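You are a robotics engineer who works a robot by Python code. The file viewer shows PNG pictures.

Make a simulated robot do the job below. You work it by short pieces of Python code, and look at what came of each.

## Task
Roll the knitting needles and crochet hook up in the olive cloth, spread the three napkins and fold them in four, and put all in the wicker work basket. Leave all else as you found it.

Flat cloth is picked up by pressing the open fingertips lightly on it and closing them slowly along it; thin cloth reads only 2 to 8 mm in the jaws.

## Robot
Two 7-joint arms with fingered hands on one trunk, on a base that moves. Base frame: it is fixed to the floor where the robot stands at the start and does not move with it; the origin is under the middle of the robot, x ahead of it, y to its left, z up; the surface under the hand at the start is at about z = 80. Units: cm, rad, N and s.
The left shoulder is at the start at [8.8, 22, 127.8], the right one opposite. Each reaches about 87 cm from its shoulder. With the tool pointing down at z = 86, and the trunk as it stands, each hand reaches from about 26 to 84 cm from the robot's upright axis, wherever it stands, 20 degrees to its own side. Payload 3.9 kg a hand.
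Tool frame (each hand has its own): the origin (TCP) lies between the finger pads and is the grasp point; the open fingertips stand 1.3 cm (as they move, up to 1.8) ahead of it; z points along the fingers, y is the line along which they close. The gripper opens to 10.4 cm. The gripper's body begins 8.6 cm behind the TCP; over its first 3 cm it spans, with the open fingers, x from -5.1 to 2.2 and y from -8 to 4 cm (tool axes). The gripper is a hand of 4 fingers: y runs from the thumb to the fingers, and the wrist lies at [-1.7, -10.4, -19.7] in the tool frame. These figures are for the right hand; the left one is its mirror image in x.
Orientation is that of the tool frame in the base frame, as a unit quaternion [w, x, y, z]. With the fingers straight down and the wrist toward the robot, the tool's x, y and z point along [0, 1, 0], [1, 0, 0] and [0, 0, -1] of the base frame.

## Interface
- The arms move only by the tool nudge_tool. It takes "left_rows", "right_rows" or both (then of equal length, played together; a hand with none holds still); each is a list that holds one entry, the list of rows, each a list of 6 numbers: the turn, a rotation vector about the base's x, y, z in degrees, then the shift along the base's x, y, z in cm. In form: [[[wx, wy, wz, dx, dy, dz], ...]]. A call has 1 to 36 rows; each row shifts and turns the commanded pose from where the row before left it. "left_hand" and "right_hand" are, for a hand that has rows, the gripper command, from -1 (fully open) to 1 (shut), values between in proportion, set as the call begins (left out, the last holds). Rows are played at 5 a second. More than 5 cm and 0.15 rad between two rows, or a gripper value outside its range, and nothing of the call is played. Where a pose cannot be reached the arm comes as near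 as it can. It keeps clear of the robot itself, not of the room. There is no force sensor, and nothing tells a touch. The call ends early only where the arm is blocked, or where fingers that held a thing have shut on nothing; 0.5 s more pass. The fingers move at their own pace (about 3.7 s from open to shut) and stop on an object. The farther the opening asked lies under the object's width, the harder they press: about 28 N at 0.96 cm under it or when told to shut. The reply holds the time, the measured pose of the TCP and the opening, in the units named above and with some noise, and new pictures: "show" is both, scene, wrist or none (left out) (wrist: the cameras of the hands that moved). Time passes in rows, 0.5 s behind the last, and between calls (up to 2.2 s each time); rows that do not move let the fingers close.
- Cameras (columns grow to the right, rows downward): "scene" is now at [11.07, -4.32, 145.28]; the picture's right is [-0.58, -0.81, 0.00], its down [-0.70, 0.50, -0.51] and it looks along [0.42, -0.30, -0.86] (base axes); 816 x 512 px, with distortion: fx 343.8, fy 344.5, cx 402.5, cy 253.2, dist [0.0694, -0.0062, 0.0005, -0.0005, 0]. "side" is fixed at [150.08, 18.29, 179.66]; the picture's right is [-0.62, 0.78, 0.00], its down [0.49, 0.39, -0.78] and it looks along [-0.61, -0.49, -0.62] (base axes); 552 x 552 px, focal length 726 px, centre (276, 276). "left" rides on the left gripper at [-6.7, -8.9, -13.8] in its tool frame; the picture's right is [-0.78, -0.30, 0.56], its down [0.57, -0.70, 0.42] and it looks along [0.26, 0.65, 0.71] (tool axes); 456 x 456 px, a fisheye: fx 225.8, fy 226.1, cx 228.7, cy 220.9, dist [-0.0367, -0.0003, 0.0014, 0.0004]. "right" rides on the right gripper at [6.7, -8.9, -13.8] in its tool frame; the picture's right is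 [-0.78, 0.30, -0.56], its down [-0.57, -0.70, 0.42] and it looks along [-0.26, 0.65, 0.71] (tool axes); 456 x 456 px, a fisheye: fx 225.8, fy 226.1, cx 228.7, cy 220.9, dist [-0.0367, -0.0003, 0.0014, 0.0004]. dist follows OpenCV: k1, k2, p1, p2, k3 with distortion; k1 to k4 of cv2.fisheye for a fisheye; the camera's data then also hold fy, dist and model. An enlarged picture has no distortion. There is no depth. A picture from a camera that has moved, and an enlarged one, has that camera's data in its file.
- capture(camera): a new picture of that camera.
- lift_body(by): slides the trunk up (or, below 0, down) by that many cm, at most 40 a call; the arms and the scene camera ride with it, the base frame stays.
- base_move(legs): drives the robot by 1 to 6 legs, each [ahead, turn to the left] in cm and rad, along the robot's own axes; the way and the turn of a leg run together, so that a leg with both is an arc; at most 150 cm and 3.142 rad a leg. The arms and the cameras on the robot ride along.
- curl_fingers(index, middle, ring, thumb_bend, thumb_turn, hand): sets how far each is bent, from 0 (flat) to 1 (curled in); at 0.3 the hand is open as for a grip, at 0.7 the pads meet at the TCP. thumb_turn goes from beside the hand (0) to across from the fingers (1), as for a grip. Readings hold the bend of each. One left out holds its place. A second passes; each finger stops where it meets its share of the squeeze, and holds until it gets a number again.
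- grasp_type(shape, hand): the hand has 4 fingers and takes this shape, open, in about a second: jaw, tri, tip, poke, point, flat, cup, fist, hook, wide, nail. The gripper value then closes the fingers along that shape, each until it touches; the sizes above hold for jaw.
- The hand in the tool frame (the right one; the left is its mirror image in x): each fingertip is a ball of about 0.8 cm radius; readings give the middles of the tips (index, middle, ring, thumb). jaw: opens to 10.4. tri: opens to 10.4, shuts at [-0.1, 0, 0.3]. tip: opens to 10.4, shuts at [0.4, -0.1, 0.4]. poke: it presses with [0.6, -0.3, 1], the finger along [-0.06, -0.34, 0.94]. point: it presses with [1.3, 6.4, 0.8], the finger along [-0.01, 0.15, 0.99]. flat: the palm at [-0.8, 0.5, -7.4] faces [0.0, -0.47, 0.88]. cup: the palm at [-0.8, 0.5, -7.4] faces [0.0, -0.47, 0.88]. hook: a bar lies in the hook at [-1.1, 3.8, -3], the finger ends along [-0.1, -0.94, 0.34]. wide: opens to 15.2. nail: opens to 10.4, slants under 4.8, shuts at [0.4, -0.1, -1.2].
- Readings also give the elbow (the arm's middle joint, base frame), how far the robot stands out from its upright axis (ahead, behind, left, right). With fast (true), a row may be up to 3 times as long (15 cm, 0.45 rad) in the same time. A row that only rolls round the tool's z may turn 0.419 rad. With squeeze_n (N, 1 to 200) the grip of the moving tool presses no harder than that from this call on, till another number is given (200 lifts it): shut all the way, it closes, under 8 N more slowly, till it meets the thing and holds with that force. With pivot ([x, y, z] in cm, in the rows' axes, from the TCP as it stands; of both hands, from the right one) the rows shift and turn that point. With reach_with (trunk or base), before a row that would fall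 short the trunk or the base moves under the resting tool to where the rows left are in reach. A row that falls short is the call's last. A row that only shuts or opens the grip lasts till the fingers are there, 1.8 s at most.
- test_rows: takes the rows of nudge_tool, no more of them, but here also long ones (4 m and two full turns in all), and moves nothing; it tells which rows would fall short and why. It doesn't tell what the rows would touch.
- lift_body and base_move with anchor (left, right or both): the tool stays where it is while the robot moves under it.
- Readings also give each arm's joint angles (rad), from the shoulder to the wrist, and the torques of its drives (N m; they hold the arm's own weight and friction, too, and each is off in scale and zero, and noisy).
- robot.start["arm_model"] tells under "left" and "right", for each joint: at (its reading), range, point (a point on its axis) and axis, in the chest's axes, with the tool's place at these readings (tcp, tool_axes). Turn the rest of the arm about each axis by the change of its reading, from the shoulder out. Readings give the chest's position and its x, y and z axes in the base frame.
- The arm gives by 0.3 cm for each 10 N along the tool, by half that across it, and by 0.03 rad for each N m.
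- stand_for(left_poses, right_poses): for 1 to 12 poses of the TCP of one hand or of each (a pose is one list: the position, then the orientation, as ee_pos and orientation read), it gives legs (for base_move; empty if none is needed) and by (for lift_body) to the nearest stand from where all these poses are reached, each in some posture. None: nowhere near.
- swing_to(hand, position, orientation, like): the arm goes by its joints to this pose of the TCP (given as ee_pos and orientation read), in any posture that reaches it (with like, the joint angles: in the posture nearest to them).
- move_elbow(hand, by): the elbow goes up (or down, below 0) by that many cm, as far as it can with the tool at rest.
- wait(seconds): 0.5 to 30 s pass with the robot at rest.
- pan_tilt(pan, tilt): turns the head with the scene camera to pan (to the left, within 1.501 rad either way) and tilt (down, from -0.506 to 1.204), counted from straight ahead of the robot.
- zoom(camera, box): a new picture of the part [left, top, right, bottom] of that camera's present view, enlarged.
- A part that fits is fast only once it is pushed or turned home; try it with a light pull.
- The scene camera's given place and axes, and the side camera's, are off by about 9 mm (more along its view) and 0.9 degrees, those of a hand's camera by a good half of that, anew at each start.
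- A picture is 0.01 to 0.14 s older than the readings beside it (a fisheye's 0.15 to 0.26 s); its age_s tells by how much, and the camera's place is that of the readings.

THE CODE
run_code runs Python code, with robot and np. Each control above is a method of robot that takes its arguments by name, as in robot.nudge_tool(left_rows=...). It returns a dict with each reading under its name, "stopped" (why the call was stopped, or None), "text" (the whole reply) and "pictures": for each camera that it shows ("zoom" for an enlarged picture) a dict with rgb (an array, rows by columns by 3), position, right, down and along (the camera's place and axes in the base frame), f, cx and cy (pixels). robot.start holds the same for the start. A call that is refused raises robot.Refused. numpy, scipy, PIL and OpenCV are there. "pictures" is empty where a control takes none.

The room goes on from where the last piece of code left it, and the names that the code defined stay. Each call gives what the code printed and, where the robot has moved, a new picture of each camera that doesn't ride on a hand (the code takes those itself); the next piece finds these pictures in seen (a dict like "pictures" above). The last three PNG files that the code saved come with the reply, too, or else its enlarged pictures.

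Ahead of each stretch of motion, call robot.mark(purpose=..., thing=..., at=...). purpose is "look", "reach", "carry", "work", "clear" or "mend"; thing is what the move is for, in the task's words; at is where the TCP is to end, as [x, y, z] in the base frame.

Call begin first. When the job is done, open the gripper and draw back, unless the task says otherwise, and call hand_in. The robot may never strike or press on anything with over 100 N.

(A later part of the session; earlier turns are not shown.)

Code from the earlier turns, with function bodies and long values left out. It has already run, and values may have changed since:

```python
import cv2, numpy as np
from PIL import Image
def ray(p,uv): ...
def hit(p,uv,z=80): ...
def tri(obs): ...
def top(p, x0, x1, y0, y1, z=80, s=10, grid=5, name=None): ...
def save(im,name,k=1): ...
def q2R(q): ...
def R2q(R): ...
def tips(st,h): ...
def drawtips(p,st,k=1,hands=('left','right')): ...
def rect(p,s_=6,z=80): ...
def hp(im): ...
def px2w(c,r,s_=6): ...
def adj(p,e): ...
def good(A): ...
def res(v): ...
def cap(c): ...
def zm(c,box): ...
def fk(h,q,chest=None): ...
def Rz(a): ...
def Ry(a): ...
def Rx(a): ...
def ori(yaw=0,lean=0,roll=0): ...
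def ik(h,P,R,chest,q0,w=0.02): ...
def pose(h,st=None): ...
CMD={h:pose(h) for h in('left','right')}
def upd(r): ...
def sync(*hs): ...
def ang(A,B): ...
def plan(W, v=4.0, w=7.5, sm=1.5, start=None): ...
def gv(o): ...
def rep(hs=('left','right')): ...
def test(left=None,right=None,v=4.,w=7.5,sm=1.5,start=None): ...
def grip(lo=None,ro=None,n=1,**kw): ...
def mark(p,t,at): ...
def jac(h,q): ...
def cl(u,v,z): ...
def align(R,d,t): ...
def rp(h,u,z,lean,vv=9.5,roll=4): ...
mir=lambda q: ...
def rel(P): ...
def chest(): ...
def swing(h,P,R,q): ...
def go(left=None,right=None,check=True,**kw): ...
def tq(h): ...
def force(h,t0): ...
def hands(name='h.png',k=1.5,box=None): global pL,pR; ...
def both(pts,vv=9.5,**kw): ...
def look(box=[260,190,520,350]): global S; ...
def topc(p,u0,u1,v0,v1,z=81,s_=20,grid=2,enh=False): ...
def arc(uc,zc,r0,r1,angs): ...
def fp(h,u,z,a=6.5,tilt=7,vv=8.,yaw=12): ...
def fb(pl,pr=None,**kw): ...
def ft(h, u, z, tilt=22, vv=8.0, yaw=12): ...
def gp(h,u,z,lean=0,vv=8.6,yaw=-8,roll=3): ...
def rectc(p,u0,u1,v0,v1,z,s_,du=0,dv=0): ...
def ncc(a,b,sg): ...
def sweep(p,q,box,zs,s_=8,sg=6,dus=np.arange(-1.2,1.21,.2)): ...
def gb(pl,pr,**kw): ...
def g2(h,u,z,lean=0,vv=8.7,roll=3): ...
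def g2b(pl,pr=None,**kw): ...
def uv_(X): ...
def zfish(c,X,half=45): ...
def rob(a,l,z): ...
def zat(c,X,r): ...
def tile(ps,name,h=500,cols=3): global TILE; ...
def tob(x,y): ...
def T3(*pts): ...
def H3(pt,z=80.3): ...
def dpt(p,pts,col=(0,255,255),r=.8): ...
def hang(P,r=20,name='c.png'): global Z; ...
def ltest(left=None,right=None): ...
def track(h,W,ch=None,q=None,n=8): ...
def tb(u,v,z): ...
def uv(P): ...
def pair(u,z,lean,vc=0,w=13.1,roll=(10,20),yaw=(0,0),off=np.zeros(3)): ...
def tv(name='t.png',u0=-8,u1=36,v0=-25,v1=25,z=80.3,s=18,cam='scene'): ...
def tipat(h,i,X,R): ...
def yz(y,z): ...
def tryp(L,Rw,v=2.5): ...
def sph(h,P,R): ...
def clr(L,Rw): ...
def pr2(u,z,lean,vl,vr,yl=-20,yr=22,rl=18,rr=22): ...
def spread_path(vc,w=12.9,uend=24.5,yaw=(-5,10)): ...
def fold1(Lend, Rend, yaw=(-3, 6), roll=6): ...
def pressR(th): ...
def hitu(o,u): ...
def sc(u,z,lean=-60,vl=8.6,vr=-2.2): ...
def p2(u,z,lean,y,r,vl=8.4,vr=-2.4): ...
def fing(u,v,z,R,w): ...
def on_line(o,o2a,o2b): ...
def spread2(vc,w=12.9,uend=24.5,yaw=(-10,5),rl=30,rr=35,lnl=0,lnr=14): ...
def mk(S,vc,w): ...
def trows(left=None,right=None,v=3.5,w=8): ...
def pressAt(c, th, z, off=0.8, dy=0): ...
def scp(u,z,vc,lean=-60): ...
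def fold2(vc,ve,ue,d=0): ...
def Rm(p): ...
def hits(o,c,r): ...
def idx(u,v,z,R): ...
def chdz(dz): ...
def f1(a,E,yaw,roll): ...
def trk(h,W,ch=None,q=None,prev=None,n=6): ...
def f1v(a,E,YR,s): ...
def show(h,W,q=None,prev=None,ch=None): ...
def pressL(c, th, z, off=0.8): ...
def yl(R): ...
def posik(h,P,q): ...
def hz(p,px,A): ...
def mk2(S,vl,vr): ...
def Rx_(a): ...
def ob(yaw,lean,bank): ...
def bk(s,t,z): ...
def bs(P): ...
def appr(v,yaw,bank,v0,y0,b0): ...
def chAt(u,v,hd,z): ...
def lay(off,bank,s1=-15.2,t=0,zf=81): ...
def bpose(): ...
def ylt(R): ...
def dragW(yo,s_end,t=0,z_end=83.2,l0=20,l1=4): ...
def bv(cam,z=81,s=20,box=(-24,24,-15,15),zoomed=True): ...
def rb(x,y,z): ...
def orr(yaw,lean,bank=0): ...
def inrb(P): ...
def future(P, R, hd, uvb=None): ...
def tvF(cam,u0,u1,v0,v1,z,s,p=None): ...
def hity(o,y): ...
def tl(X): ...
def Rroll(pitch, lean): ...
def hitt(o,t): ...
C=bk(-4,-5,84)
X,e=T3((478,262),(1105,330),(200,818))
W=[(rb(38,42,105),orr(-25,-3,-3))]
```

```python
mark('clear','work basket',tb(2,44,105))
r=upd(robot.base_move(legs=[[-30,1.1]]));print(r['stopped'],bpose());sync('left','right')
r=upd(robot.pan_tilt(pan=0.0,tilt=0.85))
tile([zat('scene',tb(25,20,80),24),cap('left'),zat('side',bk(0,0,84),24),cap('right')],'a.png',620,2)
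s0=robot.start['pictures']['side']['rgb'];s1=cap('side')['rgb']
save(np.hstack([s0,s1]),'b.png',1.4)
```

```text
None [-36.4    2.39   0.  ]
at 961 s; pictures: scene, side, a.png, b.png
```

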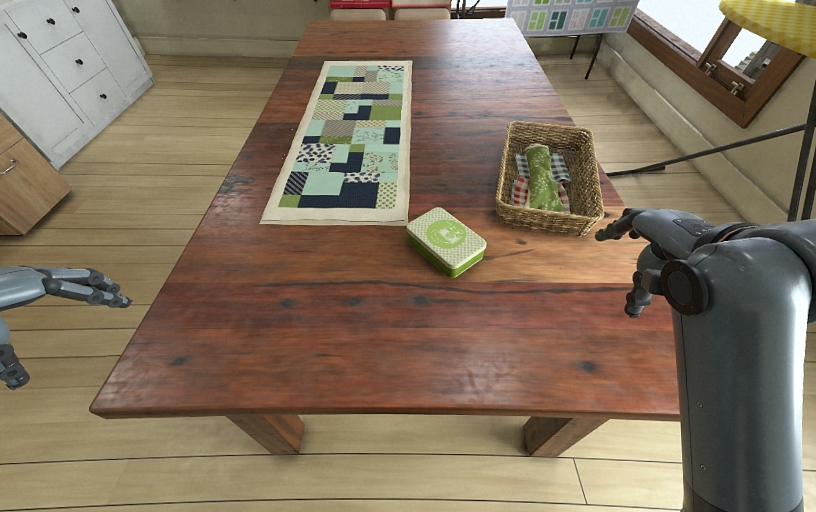

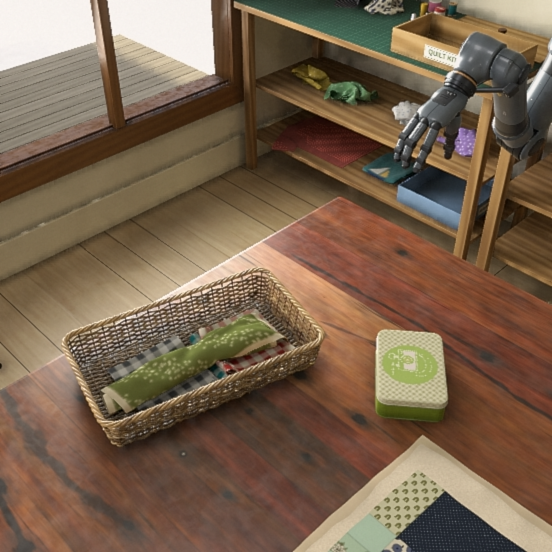

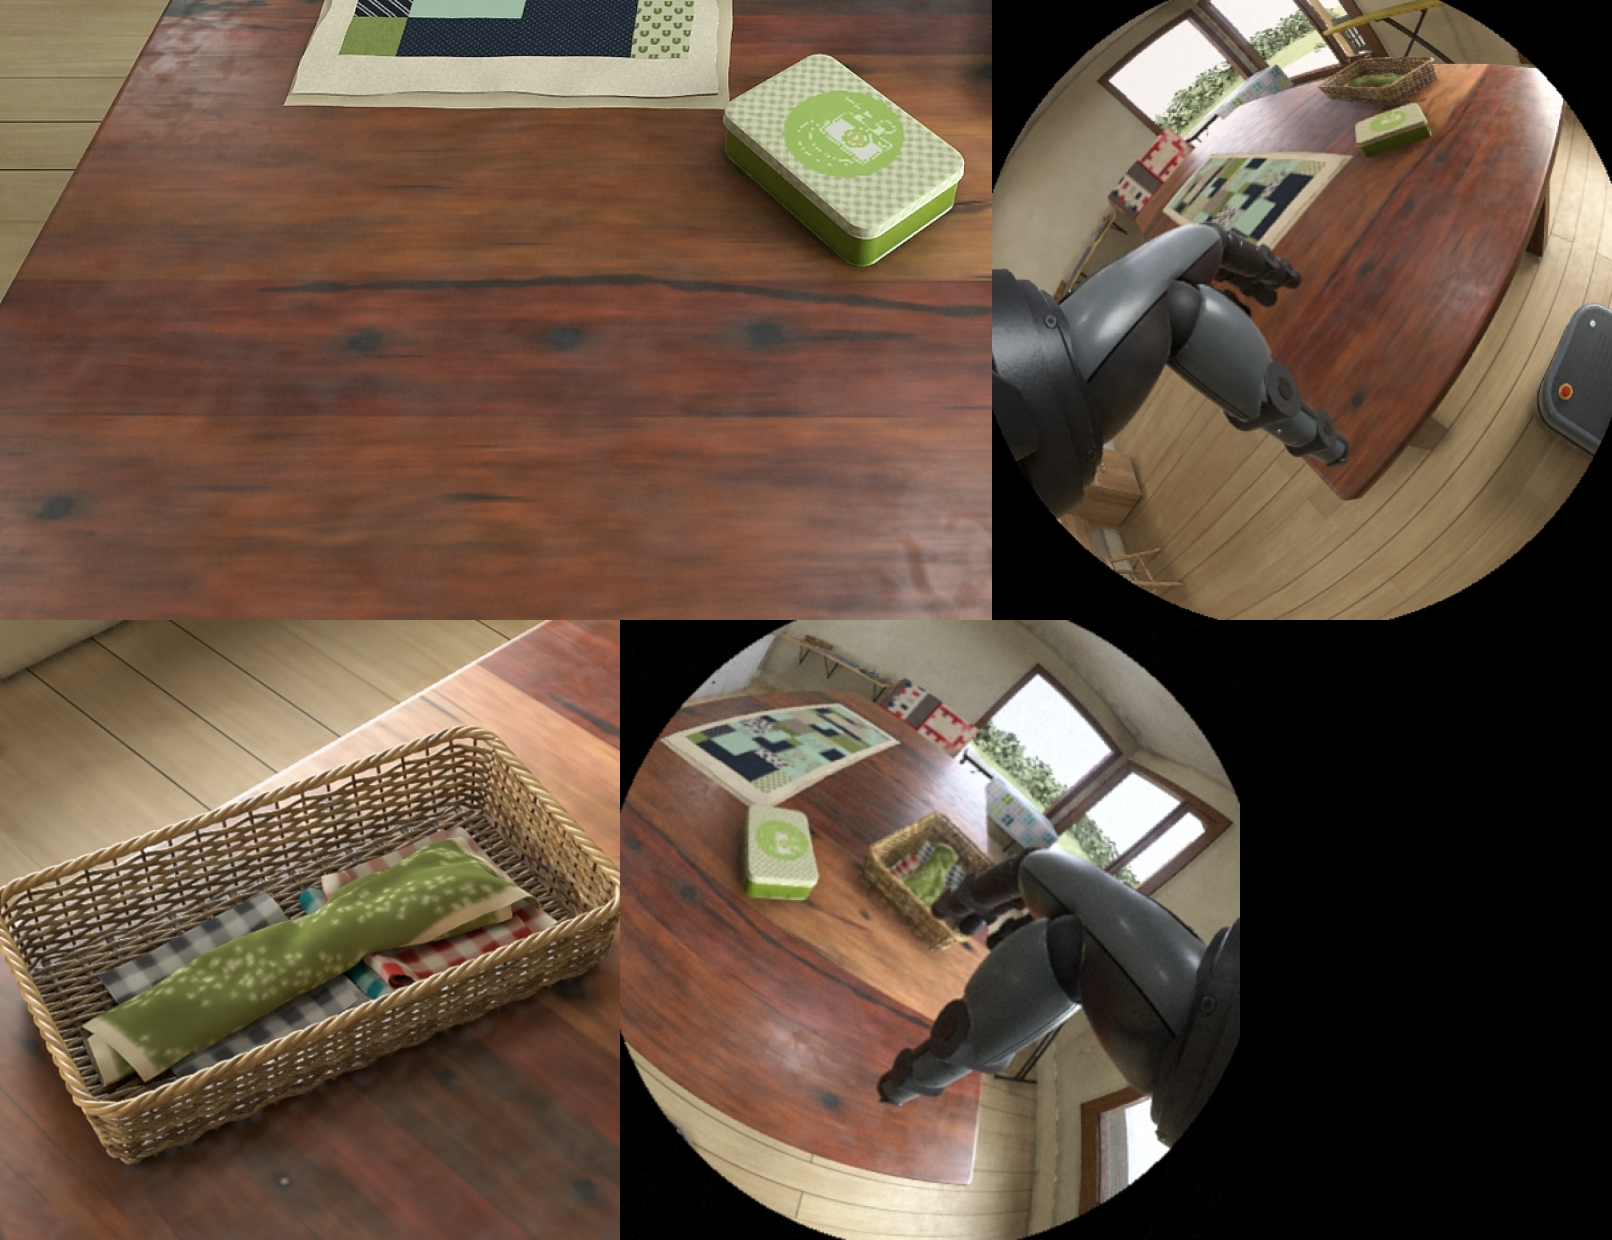

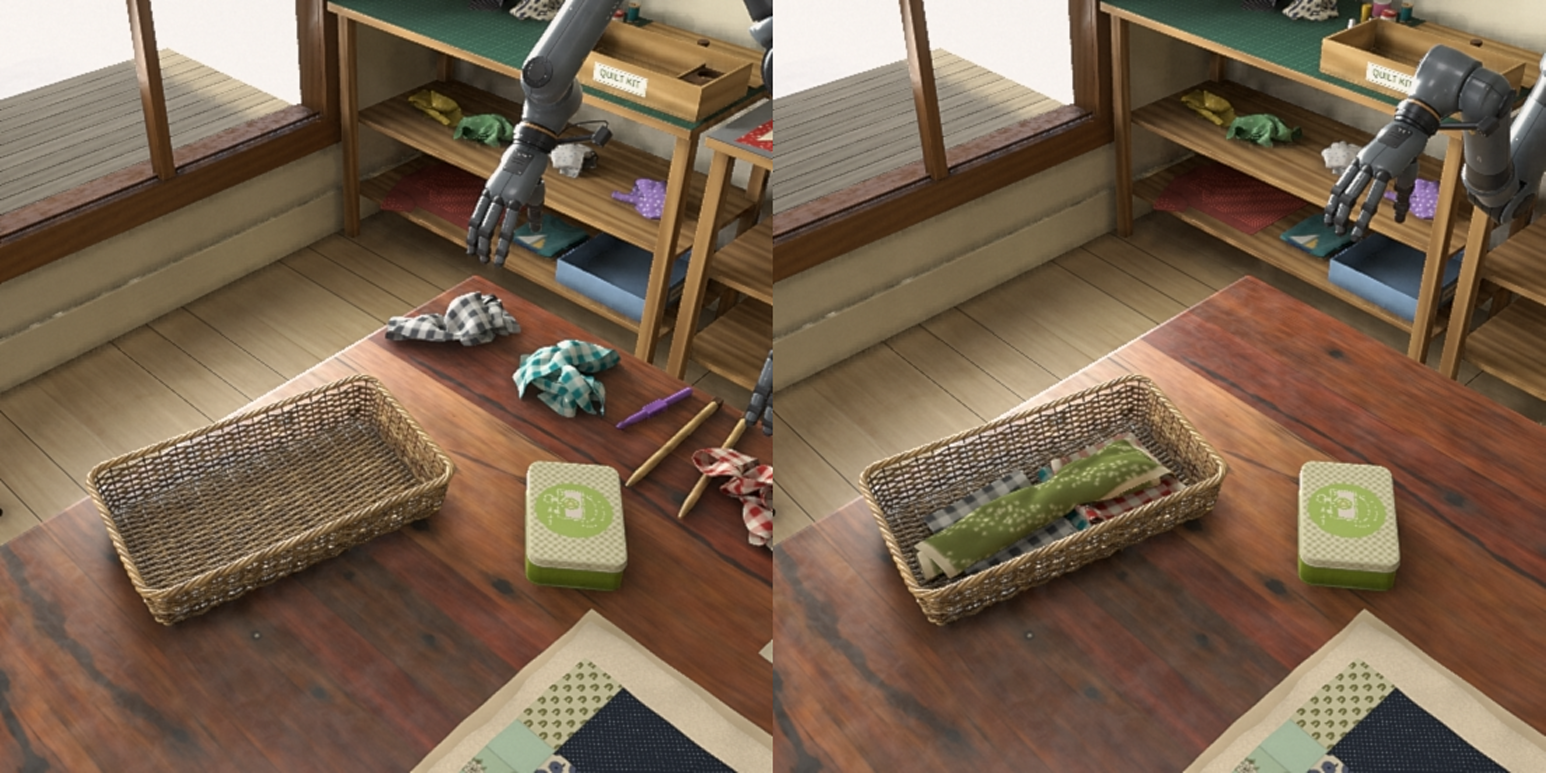

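Request:
hand_in()

```text
Handed in.
```

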